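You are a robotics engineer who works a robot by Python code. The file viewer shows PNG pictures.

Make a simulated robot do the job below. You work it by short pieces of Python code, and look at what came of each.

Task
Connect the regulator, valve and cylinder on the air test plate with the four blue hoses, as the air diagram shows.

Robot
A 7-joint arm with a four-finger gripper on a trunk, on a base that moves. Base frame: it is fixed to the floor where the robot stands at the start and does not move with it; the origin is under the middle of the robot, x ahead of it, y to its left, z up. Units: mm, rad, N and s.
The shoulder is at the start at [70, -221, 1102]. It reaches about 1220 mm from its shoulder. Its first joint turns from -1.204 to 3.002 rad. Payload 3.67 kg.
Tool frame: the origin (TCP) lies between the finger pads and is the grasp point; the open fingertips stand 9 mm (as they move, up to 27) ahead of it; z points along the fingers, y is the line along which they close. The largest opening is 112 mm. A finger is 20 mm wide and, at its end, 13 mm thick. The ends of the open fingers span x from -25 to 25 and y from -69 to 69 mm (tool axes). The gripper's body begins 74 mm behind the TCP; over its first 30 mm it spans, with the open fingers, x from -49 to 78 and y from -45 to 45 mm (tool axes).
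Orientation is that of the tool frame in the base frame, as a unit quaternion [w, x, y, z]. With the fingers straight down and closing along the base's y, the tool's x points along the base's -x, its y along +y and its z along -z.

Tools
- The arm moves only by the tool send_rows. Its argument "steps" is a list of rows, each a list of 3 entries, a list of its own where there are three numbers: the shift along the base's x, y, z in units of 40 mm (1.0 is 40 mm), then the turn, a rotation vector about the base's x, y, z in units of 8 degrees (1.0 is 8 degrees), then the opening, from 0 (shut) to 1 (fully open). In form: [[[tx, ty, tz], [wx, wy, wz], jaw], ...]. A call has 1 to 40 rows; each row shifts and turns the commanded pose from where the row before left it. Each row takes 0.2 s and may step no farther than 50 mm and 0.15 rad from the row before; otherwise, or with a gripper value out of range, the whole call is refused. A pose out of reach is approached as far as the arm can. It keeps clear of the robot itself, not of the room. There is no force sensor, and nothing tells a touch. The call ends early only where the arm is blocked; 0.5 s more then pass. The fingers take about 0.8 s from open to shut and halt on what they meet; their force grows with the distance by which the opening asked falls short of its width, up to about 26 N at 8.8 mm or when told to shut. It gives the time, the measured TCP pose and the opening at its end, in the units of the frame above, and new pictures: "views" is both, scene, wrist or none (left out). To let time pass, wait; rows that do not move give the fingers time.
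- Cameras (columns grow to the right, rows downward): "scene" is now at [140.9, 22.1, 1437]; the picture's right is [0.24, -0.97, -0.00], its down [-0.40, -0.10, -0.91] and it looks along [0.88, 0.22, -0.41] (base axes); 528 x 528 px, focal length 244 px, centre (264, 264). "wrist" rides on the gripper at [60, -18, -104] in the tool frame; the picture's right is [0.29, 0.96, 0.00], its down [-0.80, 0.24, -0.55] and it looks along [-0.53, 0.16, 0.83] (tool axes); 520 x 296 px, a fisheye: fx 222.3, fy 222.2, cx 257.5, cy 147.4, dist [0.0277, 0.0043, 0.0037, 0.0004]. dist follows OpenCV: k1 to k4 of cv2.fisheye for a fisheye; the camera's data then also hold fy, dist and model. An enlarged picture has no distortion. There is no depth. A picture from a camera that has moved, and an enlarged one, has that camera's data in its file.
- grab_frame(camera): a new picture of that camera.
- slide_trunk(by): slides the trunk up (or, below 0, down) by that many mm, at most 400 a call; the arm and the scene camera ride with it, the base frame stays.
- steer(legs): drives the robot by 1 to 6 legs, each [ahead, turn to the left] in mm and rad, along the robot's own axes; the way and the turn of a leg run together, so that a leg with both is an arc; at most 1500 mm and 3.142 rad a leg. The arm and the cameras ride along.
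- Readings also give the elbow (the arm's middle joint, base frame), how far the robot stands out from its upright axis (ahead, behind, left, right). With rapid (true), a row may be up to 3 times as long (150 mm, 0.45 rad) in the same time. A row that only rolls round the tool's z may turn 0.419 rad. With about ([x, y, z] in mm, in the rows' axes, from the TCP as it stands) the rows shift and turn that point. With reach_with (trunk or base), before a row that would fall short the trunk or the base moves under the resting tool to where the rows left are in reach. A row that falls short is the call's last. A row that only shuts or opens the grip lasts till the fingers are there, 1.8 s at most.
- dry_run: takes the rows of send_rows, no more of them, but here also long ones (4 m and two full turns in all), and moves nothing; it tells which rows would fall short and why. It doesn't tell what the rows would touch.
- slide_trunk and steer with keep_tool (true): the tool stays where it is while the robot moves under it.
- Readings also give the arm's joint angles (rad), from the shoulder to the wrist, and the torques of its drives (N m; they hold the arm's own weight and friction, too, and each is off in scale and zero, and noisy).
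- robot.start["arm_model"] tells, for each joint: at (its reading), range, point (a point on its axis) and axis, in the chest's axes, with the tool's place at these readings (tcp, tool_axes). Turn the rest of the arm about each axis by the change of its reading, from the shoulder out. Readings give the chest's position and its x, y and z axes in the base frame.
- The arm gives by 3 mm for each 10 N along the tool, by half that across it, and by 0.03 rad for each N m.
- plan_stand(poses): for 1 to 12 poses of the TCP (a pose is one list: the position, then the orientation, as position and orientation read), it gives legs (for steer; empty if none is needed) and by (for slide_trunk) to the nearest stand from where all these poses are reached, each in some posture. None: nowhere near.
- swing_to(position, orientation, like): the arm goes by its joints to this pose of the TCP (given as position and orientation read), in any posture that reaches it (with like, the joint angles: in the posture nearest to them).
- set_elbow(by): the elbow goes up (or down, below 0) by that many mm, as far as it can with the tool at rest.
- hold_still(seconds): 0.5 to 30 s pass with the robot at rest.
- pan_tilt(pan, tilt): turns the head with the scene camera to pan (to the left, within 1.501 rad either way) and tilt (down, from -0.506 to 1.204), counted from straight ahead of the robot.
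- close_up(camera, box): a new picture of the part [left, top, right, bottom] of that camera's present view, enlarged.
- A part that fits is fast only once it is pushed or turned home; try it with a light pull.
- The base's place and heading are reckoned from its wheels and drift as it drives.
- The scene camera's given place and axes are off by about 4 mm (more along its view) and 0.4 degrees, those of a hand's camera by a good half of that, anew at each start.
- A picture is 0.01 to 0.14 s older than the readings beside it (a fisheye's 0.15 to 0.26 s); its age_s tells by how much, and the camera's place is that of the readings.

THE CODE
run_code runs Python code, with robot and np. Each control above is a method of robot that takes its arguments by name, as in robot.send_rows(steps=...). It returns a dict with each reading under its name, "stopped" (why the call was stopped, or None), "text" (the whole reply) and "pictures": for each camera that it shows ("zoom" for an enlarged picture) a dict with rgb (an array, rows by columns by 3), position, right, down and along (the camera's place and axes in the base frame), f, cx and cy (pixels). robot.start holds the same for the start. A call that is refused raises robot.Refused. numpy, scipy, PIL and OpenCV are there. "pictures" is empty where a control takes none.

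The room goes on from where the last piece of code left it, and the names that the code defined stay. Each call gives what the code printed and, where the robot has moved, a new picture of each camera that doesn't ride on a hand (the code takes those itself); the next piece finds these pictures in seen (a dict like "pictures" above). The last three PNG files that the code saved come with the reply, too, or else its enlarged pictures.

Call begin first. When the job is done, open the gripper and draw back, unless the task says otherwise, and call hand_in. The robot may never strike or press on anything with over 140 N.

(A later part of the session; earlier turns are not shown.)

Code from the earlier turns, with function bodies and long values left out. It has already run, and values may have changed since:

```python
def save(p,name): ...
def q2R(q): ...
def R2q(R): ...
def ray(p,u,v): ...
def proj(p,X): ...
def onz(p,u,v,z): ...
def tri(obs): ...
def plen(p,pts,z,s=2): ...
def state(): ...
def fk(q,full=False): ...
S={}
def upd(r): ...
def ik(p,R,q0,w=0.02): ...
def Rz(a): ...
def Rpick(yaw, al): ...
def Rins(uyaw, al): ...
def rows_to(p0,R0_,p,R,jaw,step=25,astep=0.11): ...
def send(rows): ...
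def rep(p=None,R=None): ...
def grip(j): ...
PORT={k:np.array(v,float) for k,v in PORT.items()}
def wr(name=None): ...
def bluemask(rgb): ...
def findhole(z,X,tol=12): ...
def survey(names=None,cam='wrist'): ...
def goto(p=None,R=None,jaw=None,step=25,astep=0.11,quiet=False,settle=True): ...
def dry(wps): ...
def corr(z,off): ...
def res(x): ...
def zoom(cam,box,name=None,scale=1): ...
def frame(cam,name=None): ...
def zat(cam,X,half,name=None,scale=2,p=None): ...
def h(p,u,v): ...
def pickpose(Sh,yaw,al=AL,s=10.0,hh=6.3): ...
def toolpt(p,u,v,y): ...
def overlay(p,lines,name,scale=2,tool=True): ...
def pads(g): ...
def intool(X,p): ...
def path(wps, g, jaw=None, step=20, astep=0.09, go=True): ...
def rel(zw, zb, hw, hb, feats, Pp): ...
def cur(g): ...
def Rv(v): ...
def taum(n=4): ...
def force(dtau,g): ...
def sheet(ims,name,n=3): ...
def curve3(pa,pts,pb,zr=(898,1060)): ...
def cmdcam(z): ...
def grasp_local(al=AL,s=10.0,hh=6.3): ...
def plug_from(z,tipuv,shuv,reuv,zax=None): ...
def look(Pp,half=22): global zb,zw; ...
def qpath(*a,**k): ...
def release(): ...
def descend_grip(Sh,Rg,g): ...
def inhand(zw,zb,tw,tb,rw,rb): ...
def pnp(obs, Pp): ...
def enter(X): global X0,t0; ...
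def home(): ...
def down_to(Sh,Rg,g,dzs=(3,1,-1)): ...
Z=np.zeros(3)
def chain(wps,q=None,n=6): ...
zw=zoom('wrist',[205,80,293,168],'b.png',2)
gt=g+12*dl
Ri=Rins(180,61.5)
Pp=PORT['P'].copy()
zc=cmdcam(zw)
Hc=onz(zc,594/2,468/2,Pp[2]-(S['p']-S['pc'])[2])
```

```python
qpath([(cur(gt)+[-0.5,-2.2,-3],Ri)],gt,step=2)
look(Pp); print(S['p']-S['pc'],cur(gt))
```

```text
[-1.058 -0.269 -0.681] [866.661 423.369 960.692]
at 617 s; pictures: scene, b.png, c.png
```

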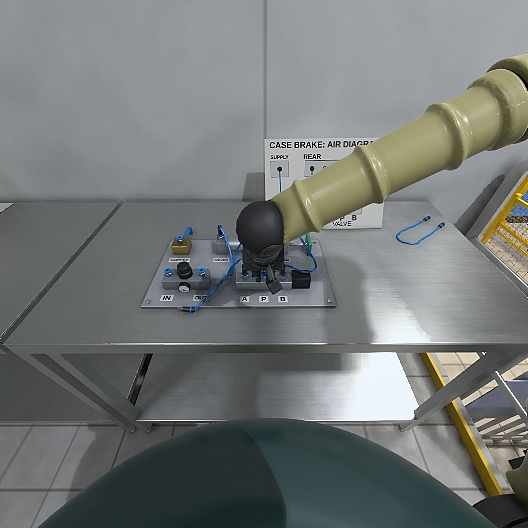

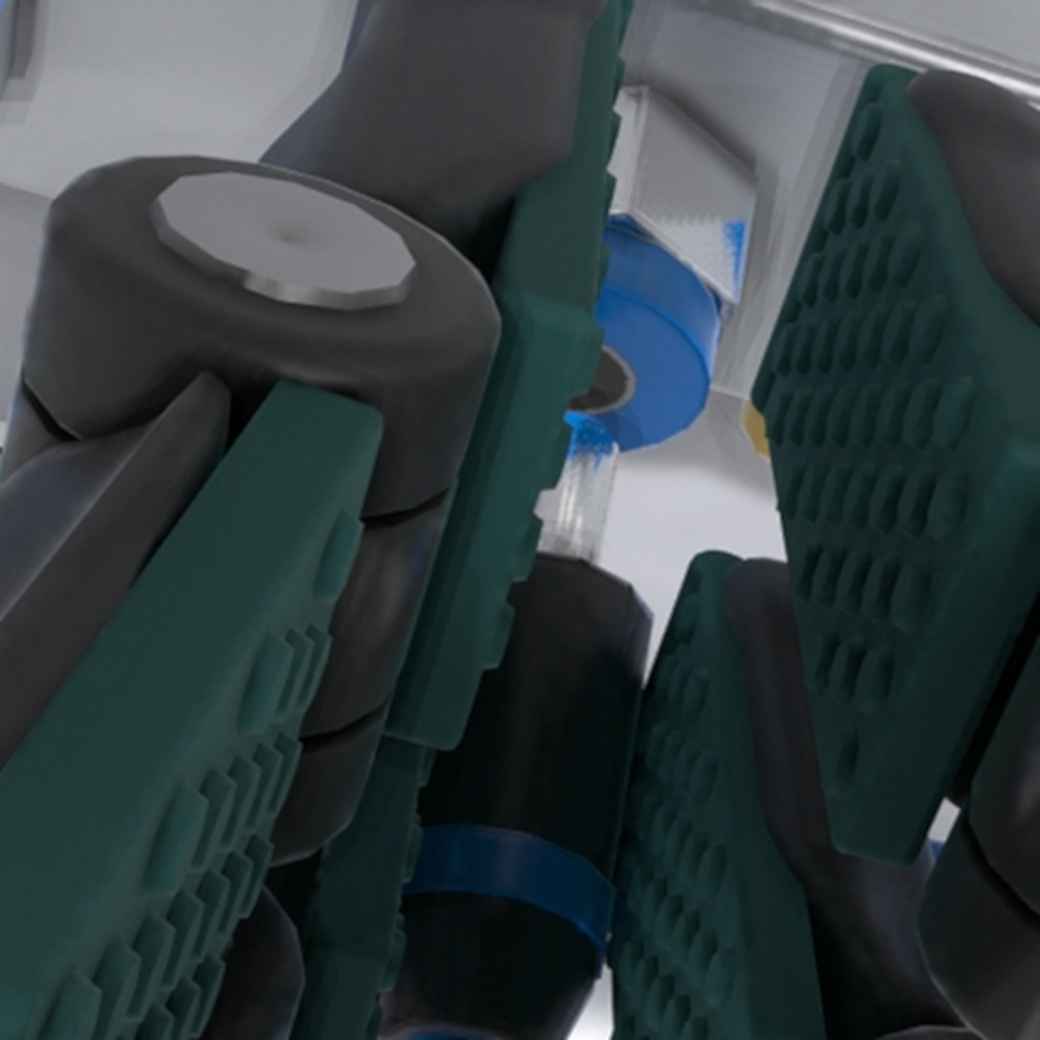

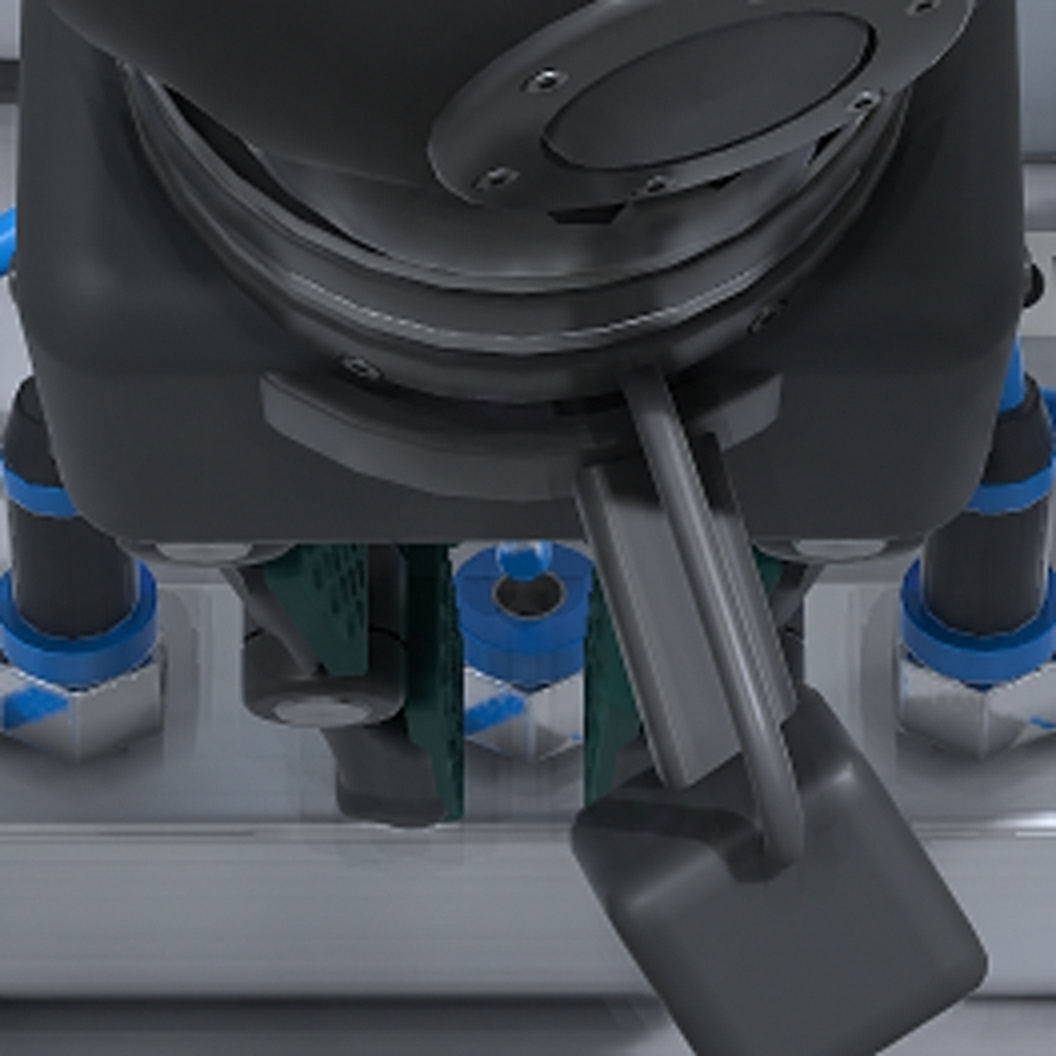

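```python
if enter(cur(gt)+[0,-0.4,-0.5]): home()
look(Pp)
```

```text
-6 F [1.38  0.032 2.513] [-1.658 -0.269 -2.181]
-9 F [3.228 1.19  4.964] [-1.758 -0.269 -0.381]
-12 F [ 0.128 -1.195  4.383] [-2.458 -1.869 -2.181]
-16 F [ 3.063 -0.82   7.861] z 979.0 gap 13.8
-20 F [ 4.808 -1.059 14.145] z 977.0 gap 13.8
-23 F [ 2.17  -3.294 10.656] z 973.7 gap 13.8
-26 F [ 4.287 -1.262 20.48 ] z 973.4 gap 13.8
-14.7 F [ 5.113  1.851 -4.955] z 974.1 gap 13.8
-26 F [ 2.22   0.908 20.645] z 973.5 gap 13.8
at 641 s; pictures: scene, a.png, b.png, c.png
```

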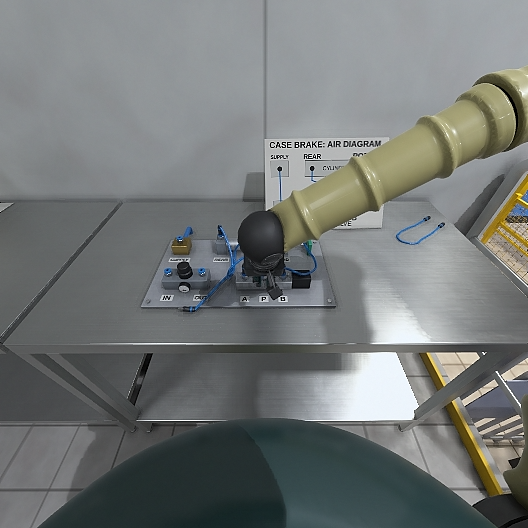

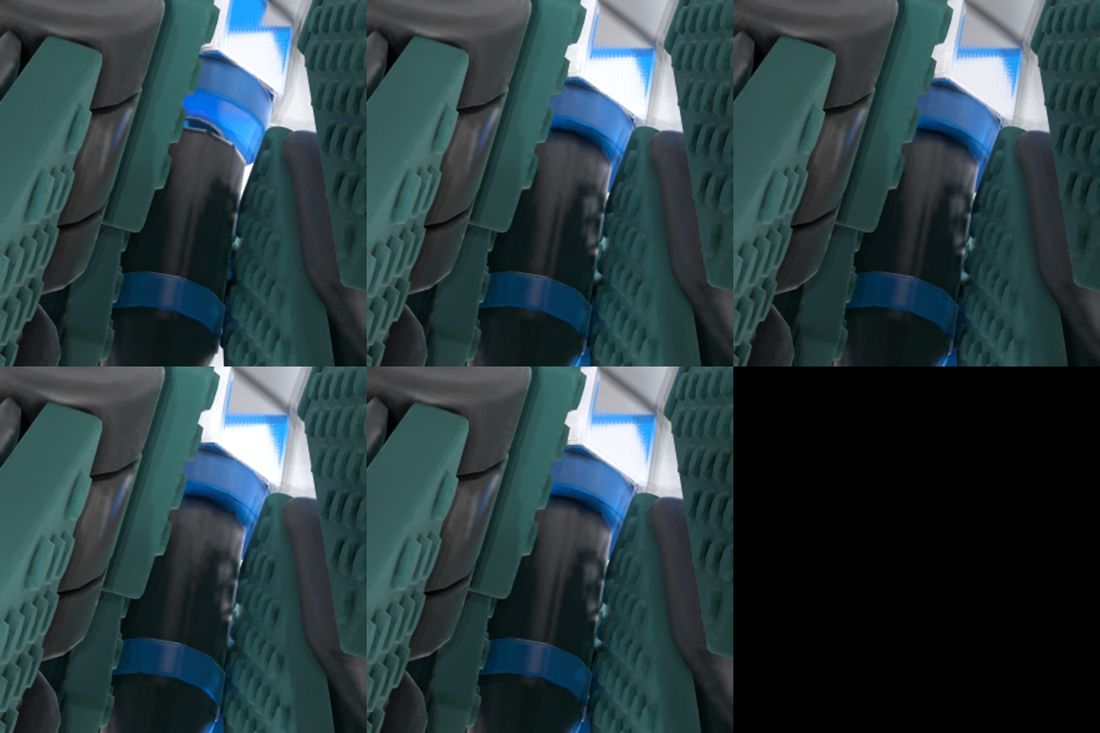

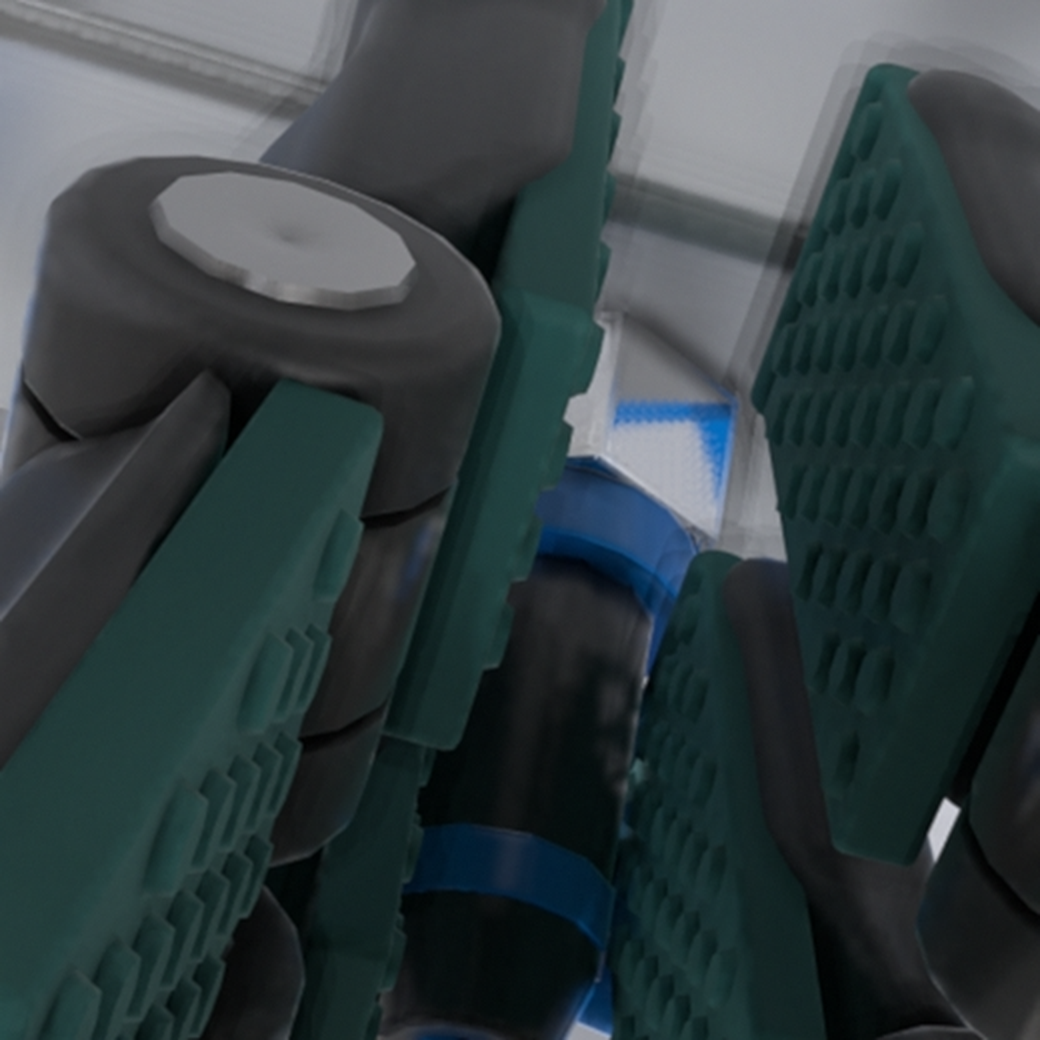

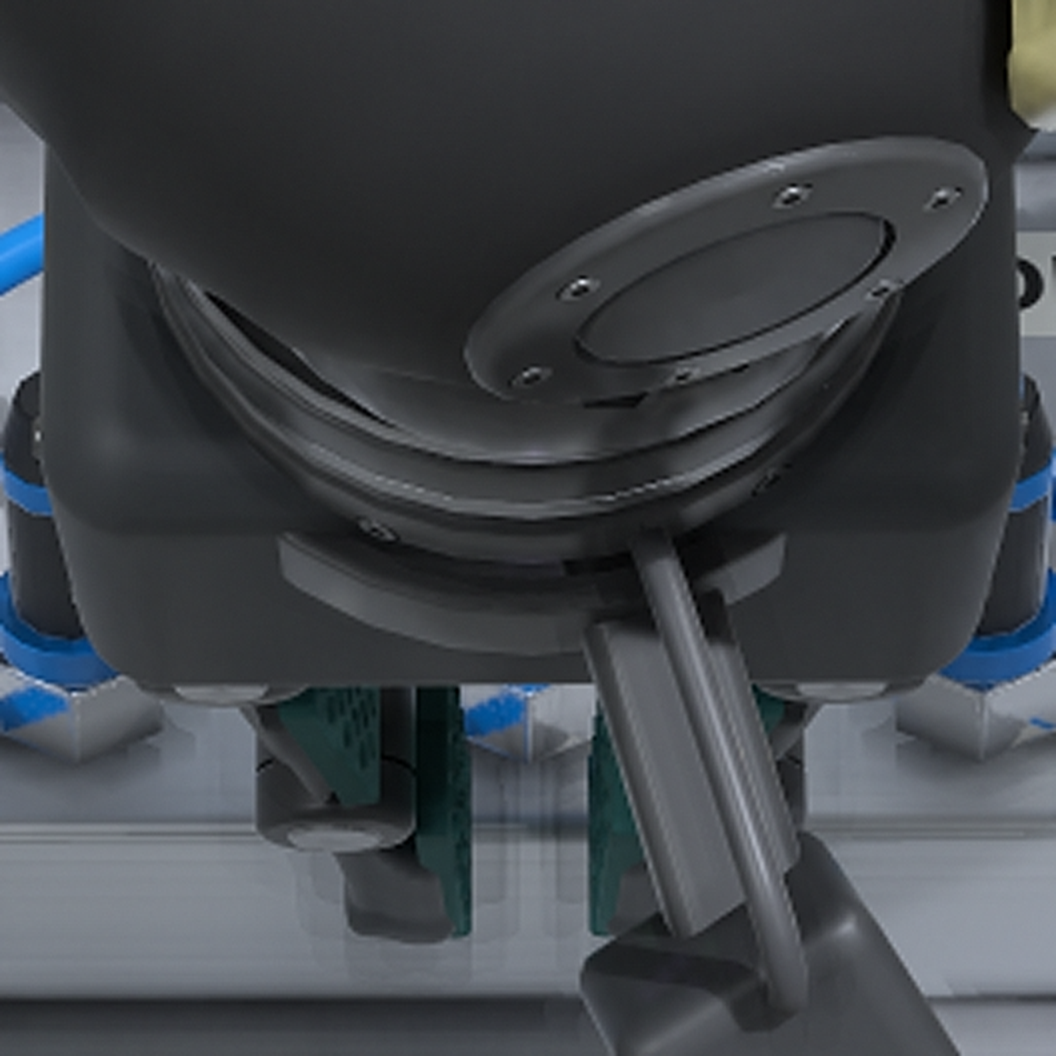

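```python
grip(0.22)
goto(S['pc']+[-30,0,12],step=6,quiet=True); goto(S['pc']+[-50,0,60],step=15,quiet=True)
qpath([([740,520,1080],Rpick(150,-15)),([770,640,1040],Rpick(90,0))],Z,step=20)
zs=zoom('scene',[150,190,320,360],'a.png',2); pw=frame('wrist','b.png')
```

```text
gap 24.9
at 649 s; pictures: scene, a.png, b.png
```

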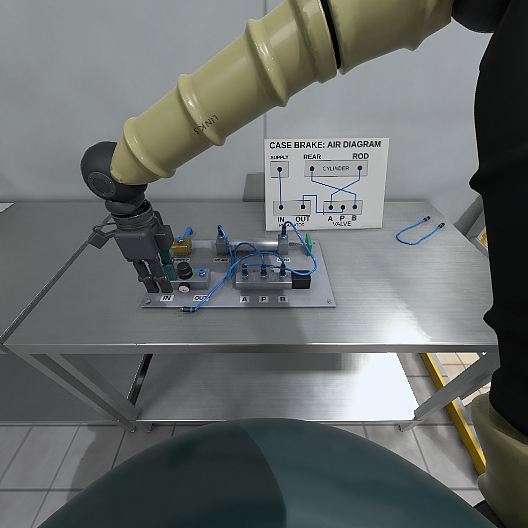

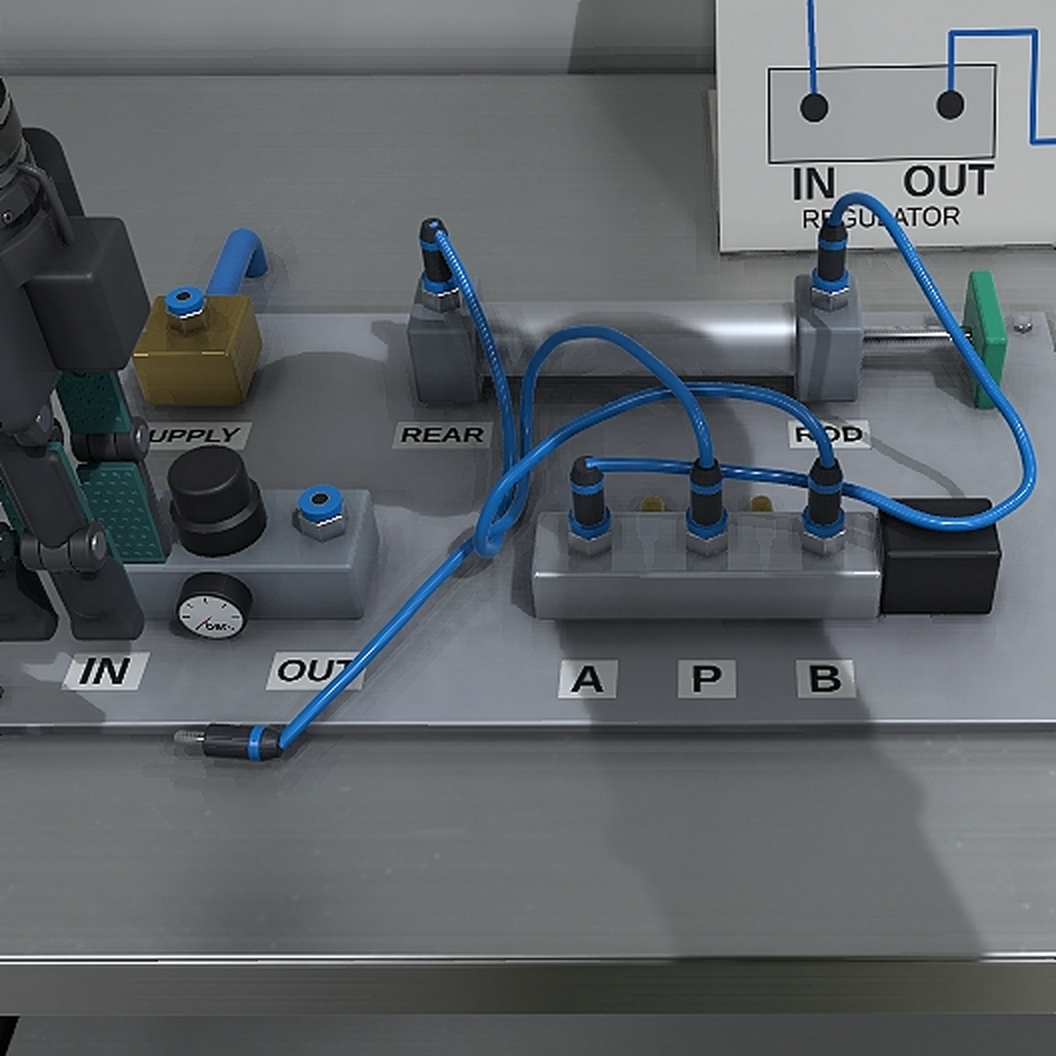

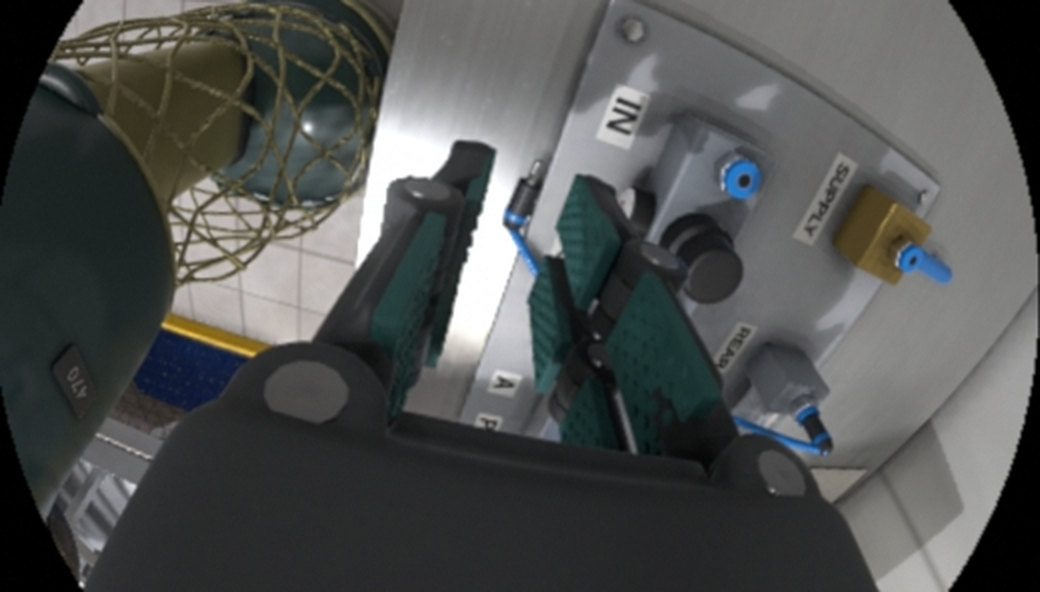

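```python
Sh,yaw=plug_from(zs,(174,737),(205,740),(280,745))
Rg=Rpick(yaw,0); gv,dv=grasp_local(0,14,5.8)
qpath([(Sh+[0,0,45],Rg)],gv,jaw=0.4,step=15)
zw=cmdcam(zat('wrist',Sh+[5,-12,0],50,'b.png')); zb=zat('scene',Sh+[10,-15,0],30,'c.png')
```

```text
tip [784.659 639.442 906.8  ] sh [783.163 626.388 906.8  ] rear [780.69 595.24 906.8 ] yaw 84.86904862632781 len 13.138844860574281 31.24629836250952
at 651 s; pictures: scene, b.png, c.png
```

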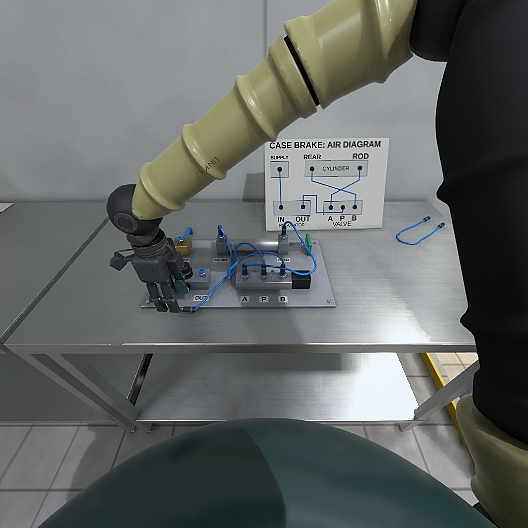

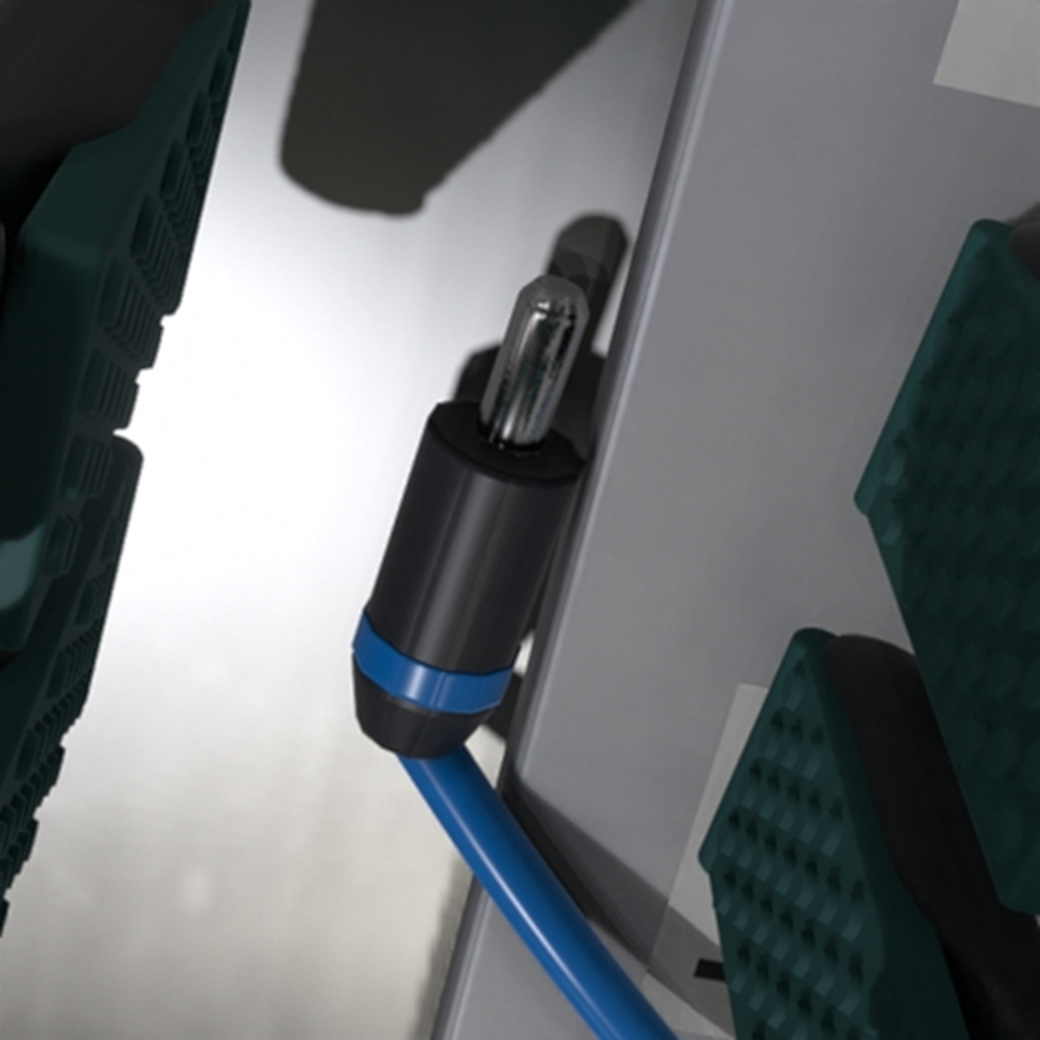

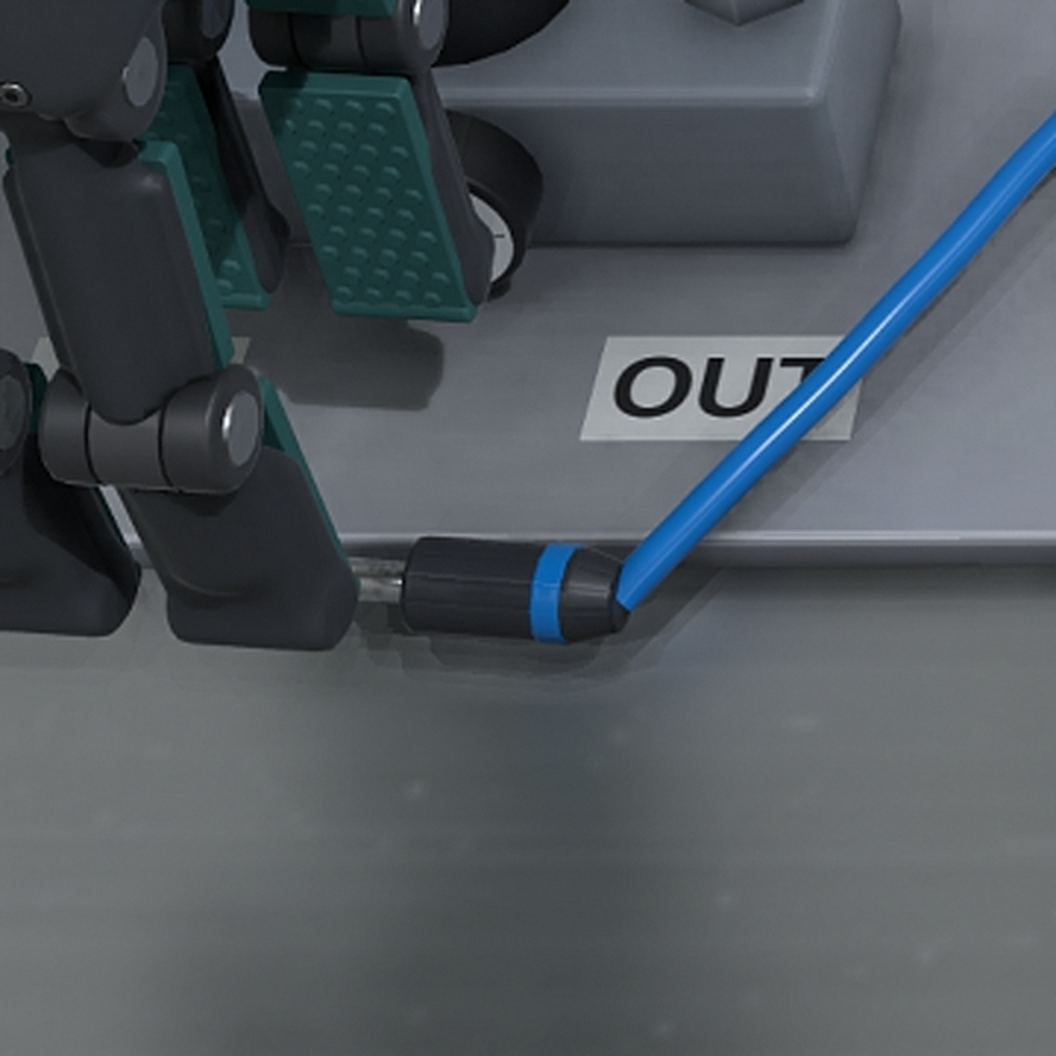

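```python
Sh,yaw=plug_from(zw,(555,285),(507,443),(418,725))
Rg=Rpick(yaw,0); gv,dv=grasp_local(0,14,-1.5)
S['jaw']=0.22; 
dz=down_to(Sh,Rg,gv,dzs=(3,1.5,0,-1,-2))
zb=zat('scene',Sh+[10,-15,0],30,'c.png'); zw=cmdcam(zat('wrist',Sh+[0,-8,0],44,'b.png'))
```

```text
tip [788.919 635.138 906.8  ] sh [788.045 620.791 906.8  ] rear [785.986 591.773 906.8  ] yaw 86.13029054106252 len 14.373167076016273 29.09097015844049
3 F [0.228 0.026 0.553] [-0.294 -0.142 -1.6  ]
1.5 F [-0.271  0.239  0.629] [-3.194 -0.742 -0.5  ]
0 F [-0.305  0.247  5.234] [-3.294 -0.842  0.8  ]
at 657 s; pictures: scene, c.png, b.png
```

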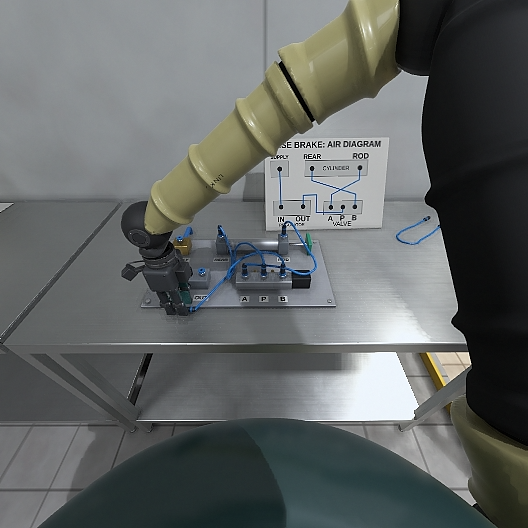

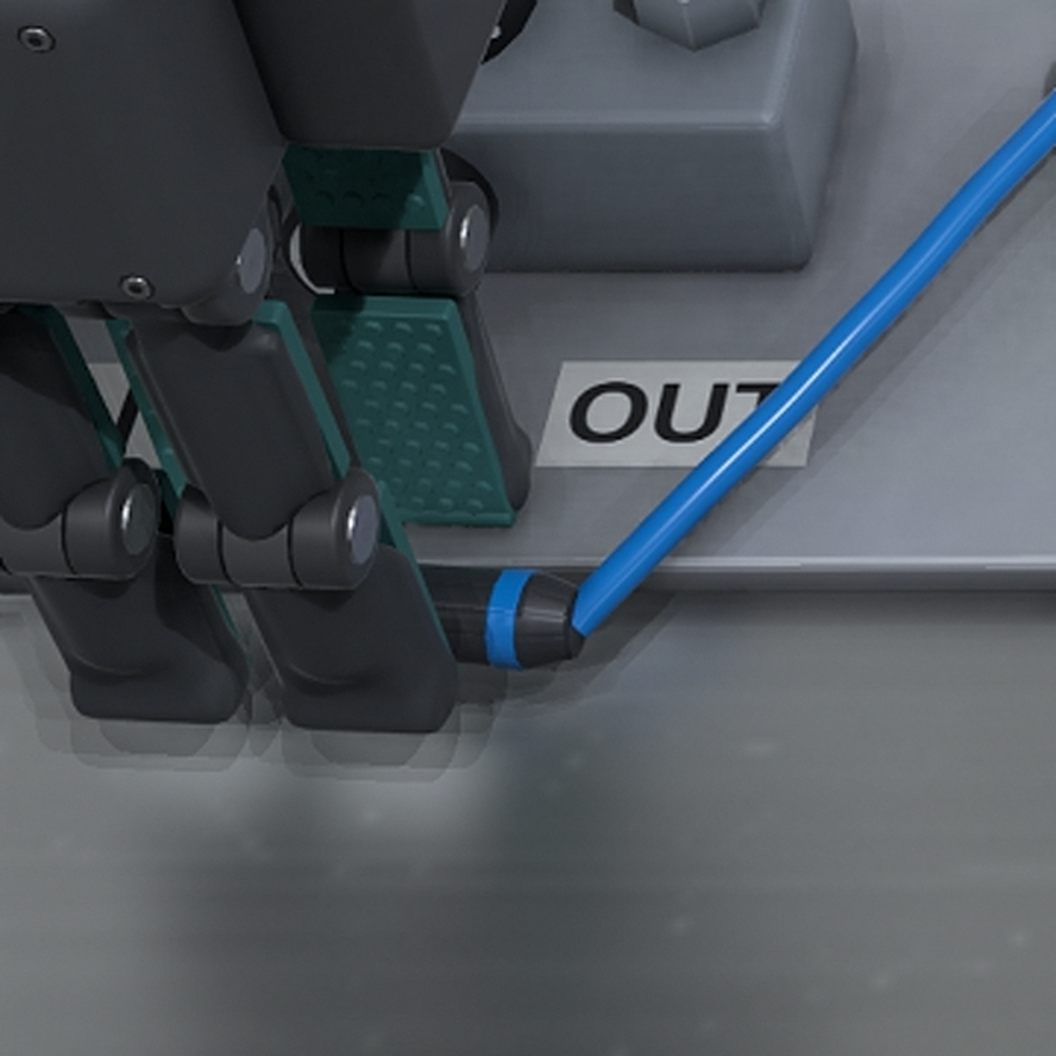

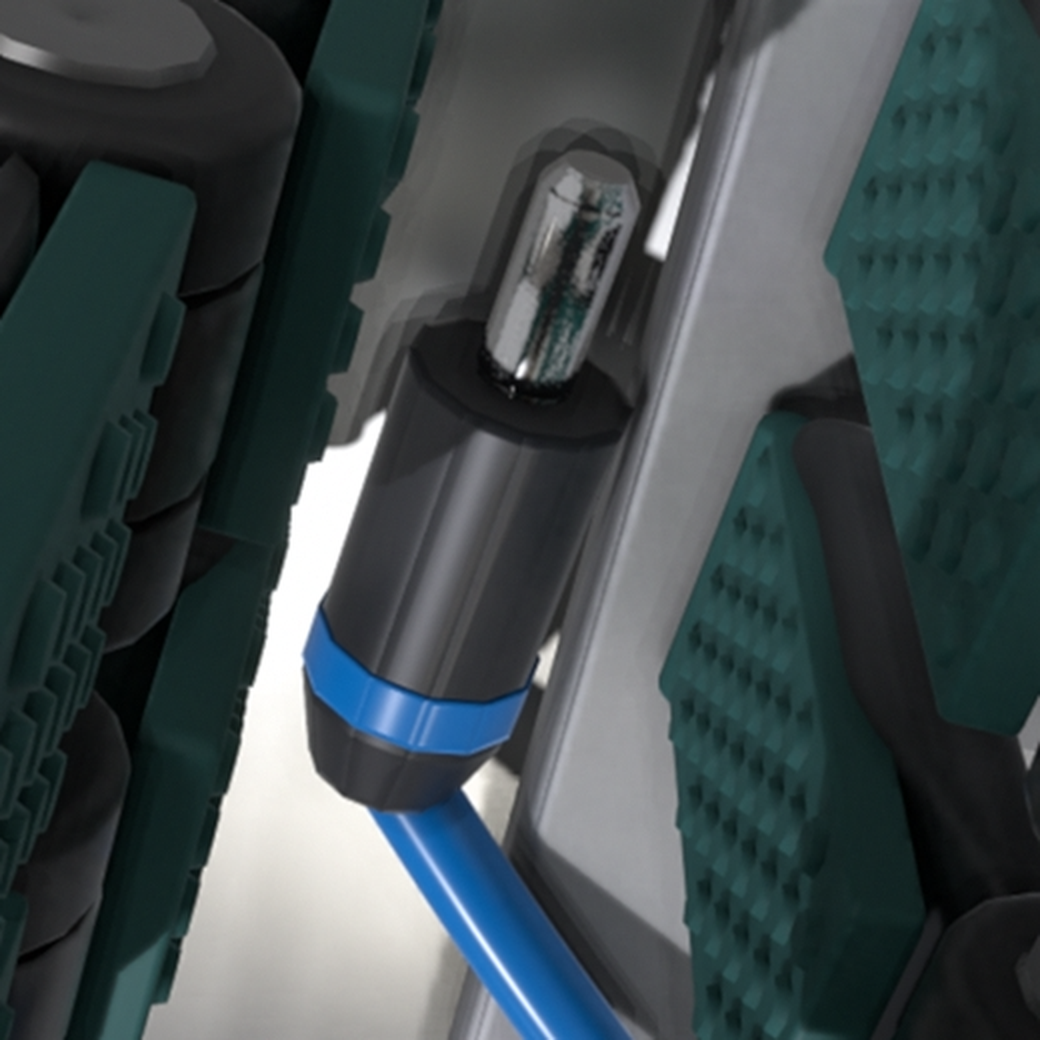

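```python
qpath([(Sh+[-0.5,0,2],Rg)],gv,step=2); grip(0.085)
qpath([(Sh+[-6,0,2.7],Rg),(Sh+[-30,0,2.7],Rpick(92,0))],gv,step=3)
zb=zat('scene',Sh+[-10,-15,0],30,'c.png'); zw=cmdcam(zat('wrist',cur(gv)+[0,-8,0],44,'b.png')); print(S['gap'])
```

```text
gap 11.6
9.7
at 661 s; pictures: scene, c.png, b.png
```

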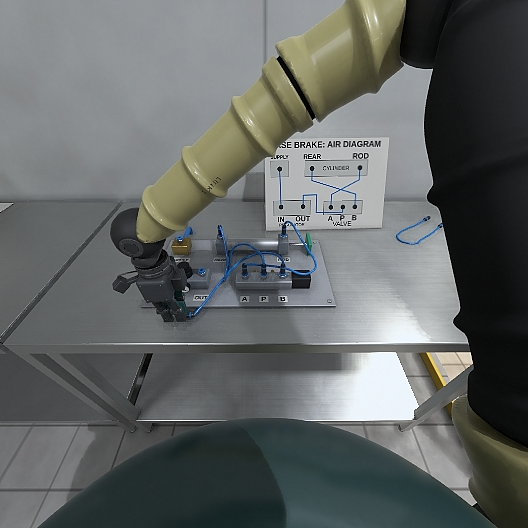

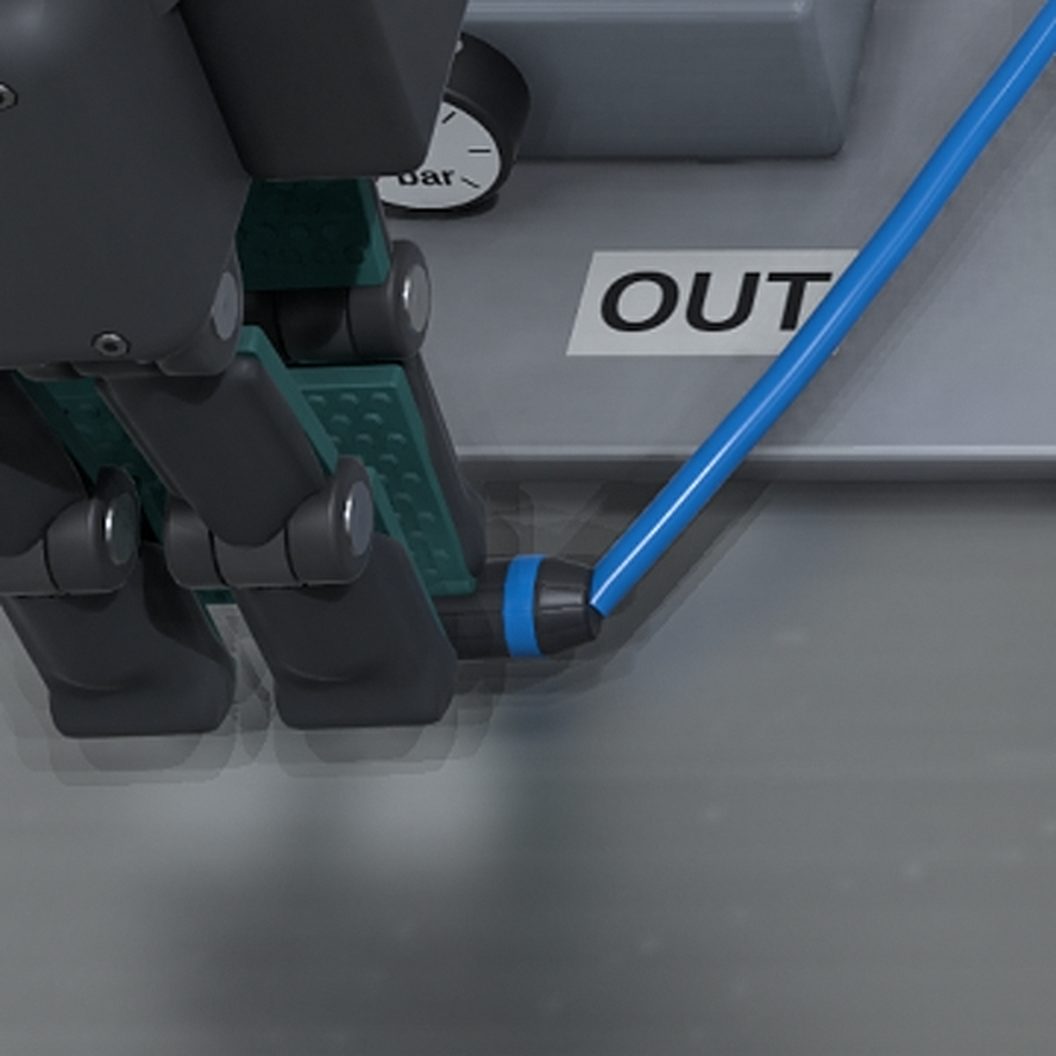

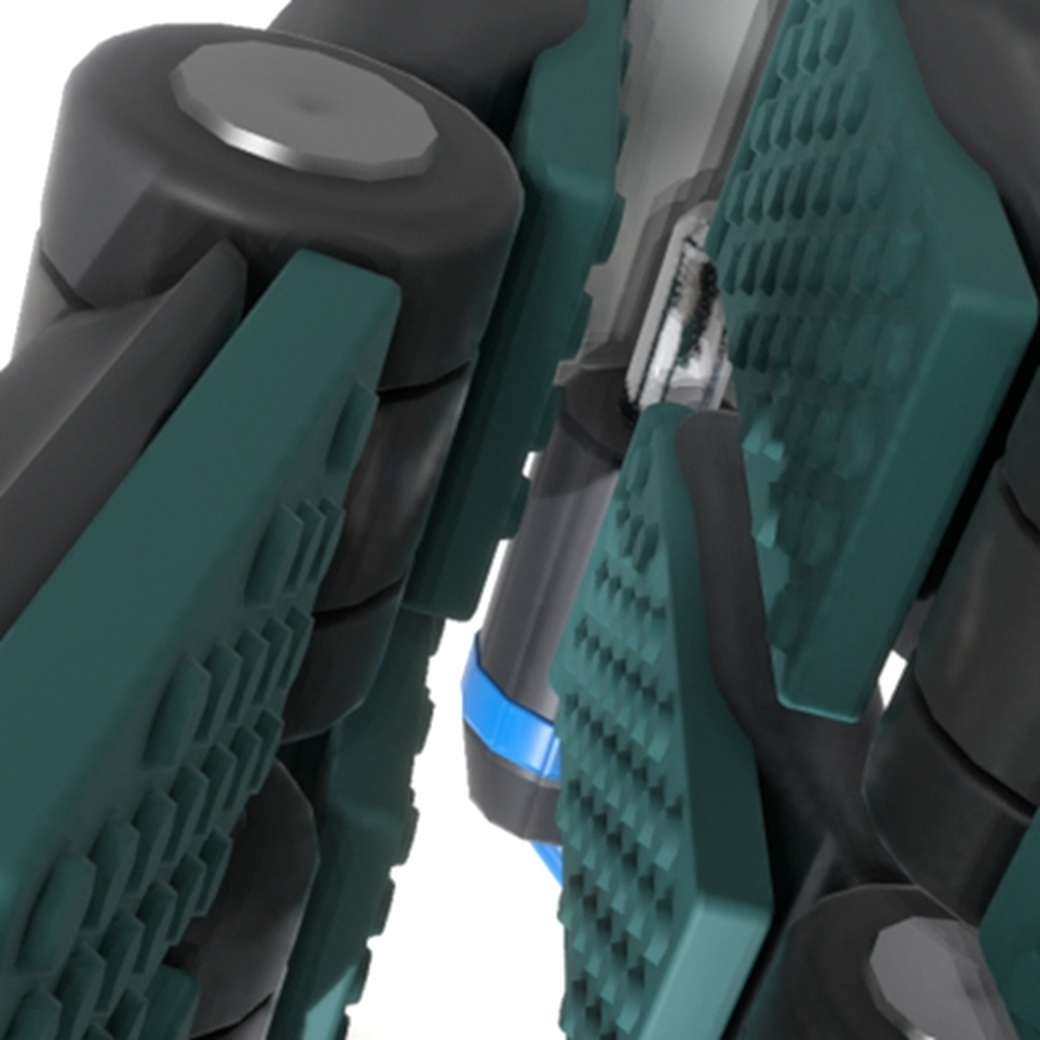

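```python
qpath([(cur(gv)+[0,0,4],S['Rc'])],gv,step=2); 
qpath([(cur(gv)+[8,0,1],S['Rc'])],gv,jaw=0.21,step=4); robot.hold_still(seconds=1)
zb=zat('scene',Sh+[-10,-15,0],30,'c.png'); zw=cmdcam(zat('wrist',cur(gv)+[0,-8,-5],44,'b.png')); print(S['gap'])
```

```text
23.5
at 664 s; pictures: scene, c.png, b.png
```

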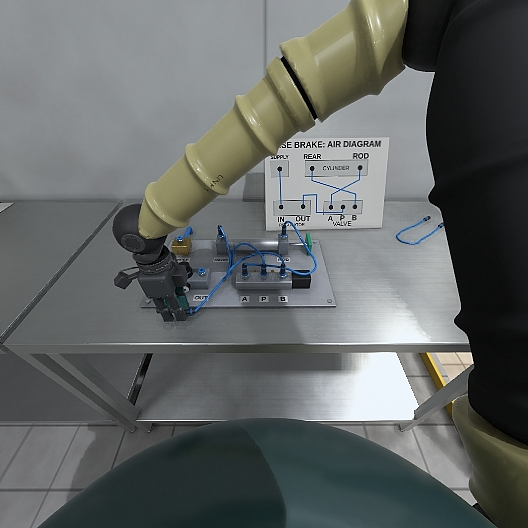

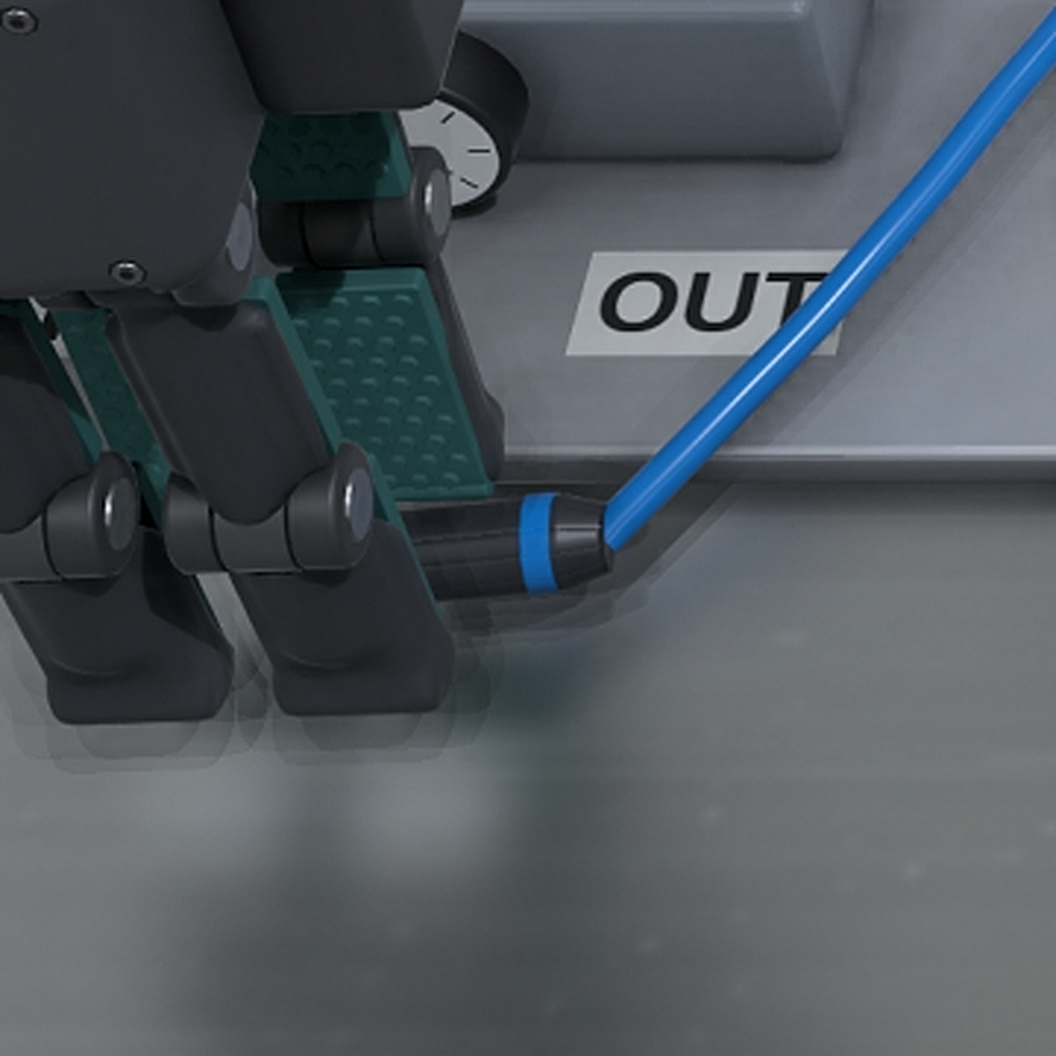

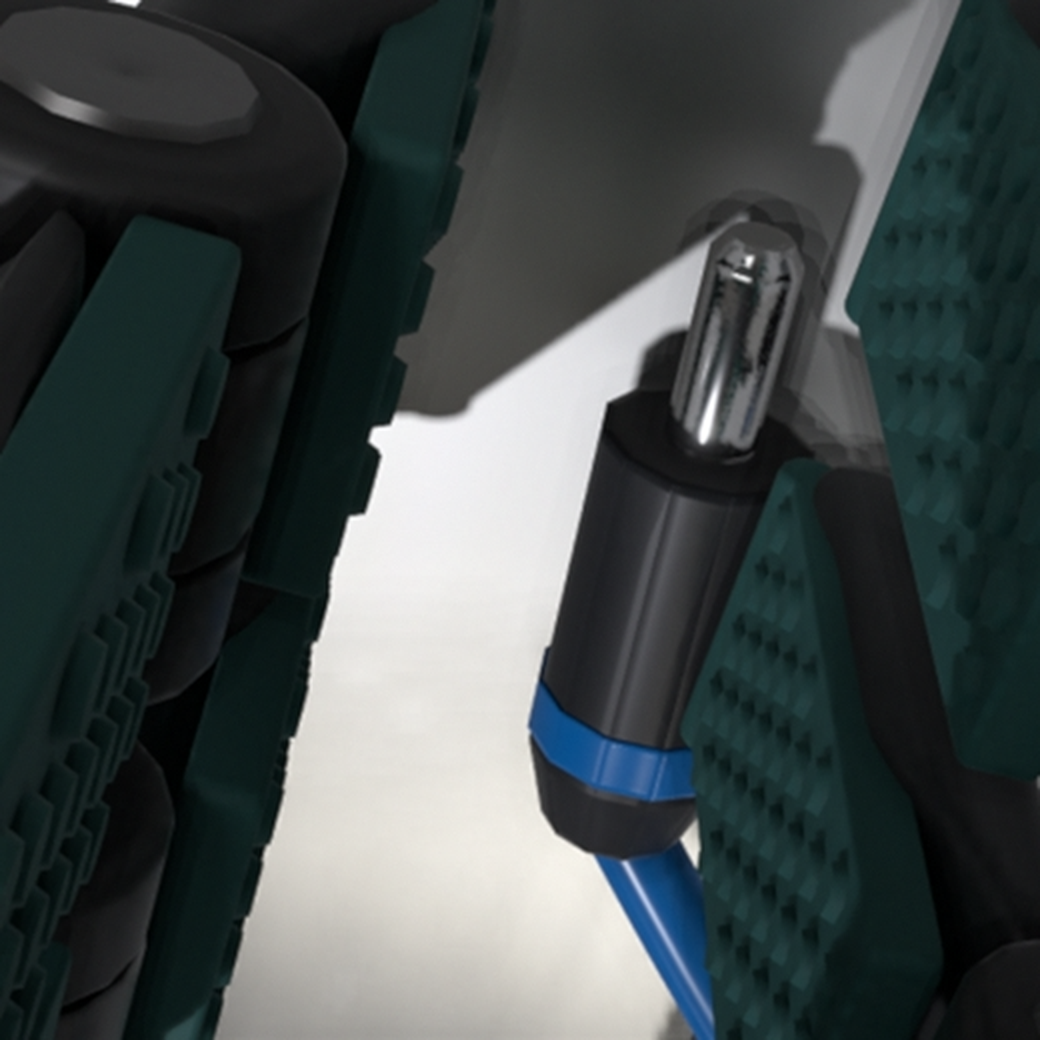

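```python
zw2=cmdcam(zat('wrist',cur(gv)+[0,-8,-5],44)); print('moved px',np.abs(zw2['rgb'].astype(int)-zw['rgb']).mean())
Sh2,yaw2=plug_from(zw,(755,235),(712,445),(620,815))
print(cur(gv),S['p']-S['pc'], 'edge',onz(zw,935/2,40/2,908))
print('finger corner',onz(zw,685/2,735/2,cur(gv)[2]+1.5))
```

```text
moved px 3.277084566074951
tip [773.208 635.183 906.8  ] sh [775.682 621.244 906.8  ] rear [779.677 592.461 906.8  ] yaw 98.60910349430141 len 14.157357828022603 29.058852042776145
[766.045 620.791 914.5  ] [-1.163 -0.394 -0.5  ] edge [778.303 649.906 908.   ]
finger corner [779.241 606.05  916.   ]
at 664 s; pictures: 1031_zoom.png
```

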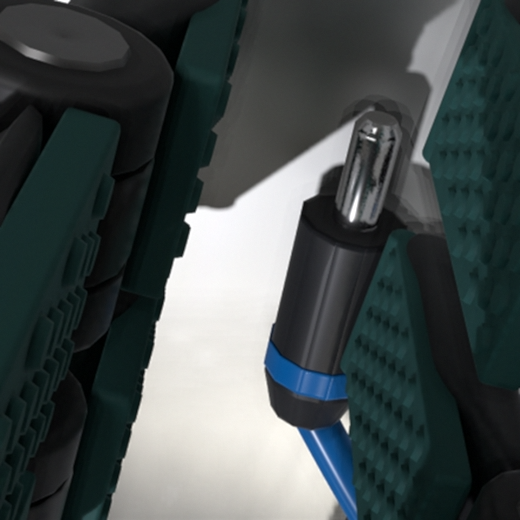

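```python
Rg=Rpick(95,0)
qpath([([774.0,620.8,914.5],Rg),([774.0,620.8,908.4],Rg)],gv,step=2); t0=taum(2)
for X in ([769,620.8,908.4],[765,620.8,905],[760,620.8,901.5]):
    qpath([(X,Rg)],gv,step=2); F=force(taum(2)-t0,gv); print(X,F,S['p']-S['pc'])
    if F[2]>4: break
zb=zat('scene',Sh+[-10,-15,0],30,'c.png'); zw=cmdcam(zat('wrist',cur(gv)+[0,-8,5],44,'b.png')); print(S['gap'])
```

```text
[769, 620.8, 908.4] [ 0.173 -0.016 -0.364] [-2.251  0.368 -2.4  ]
[765, 620.8, 905] [0.175 0.067 0.232] [-1.251 -0.532 -2.7  ]
[760, 620.8, 901.5] [-0.58   0.254  2.084] [-0.851  1.468 -2.2  ]
23.5
at 672 s; pictures: scene, c.png, b.png
```

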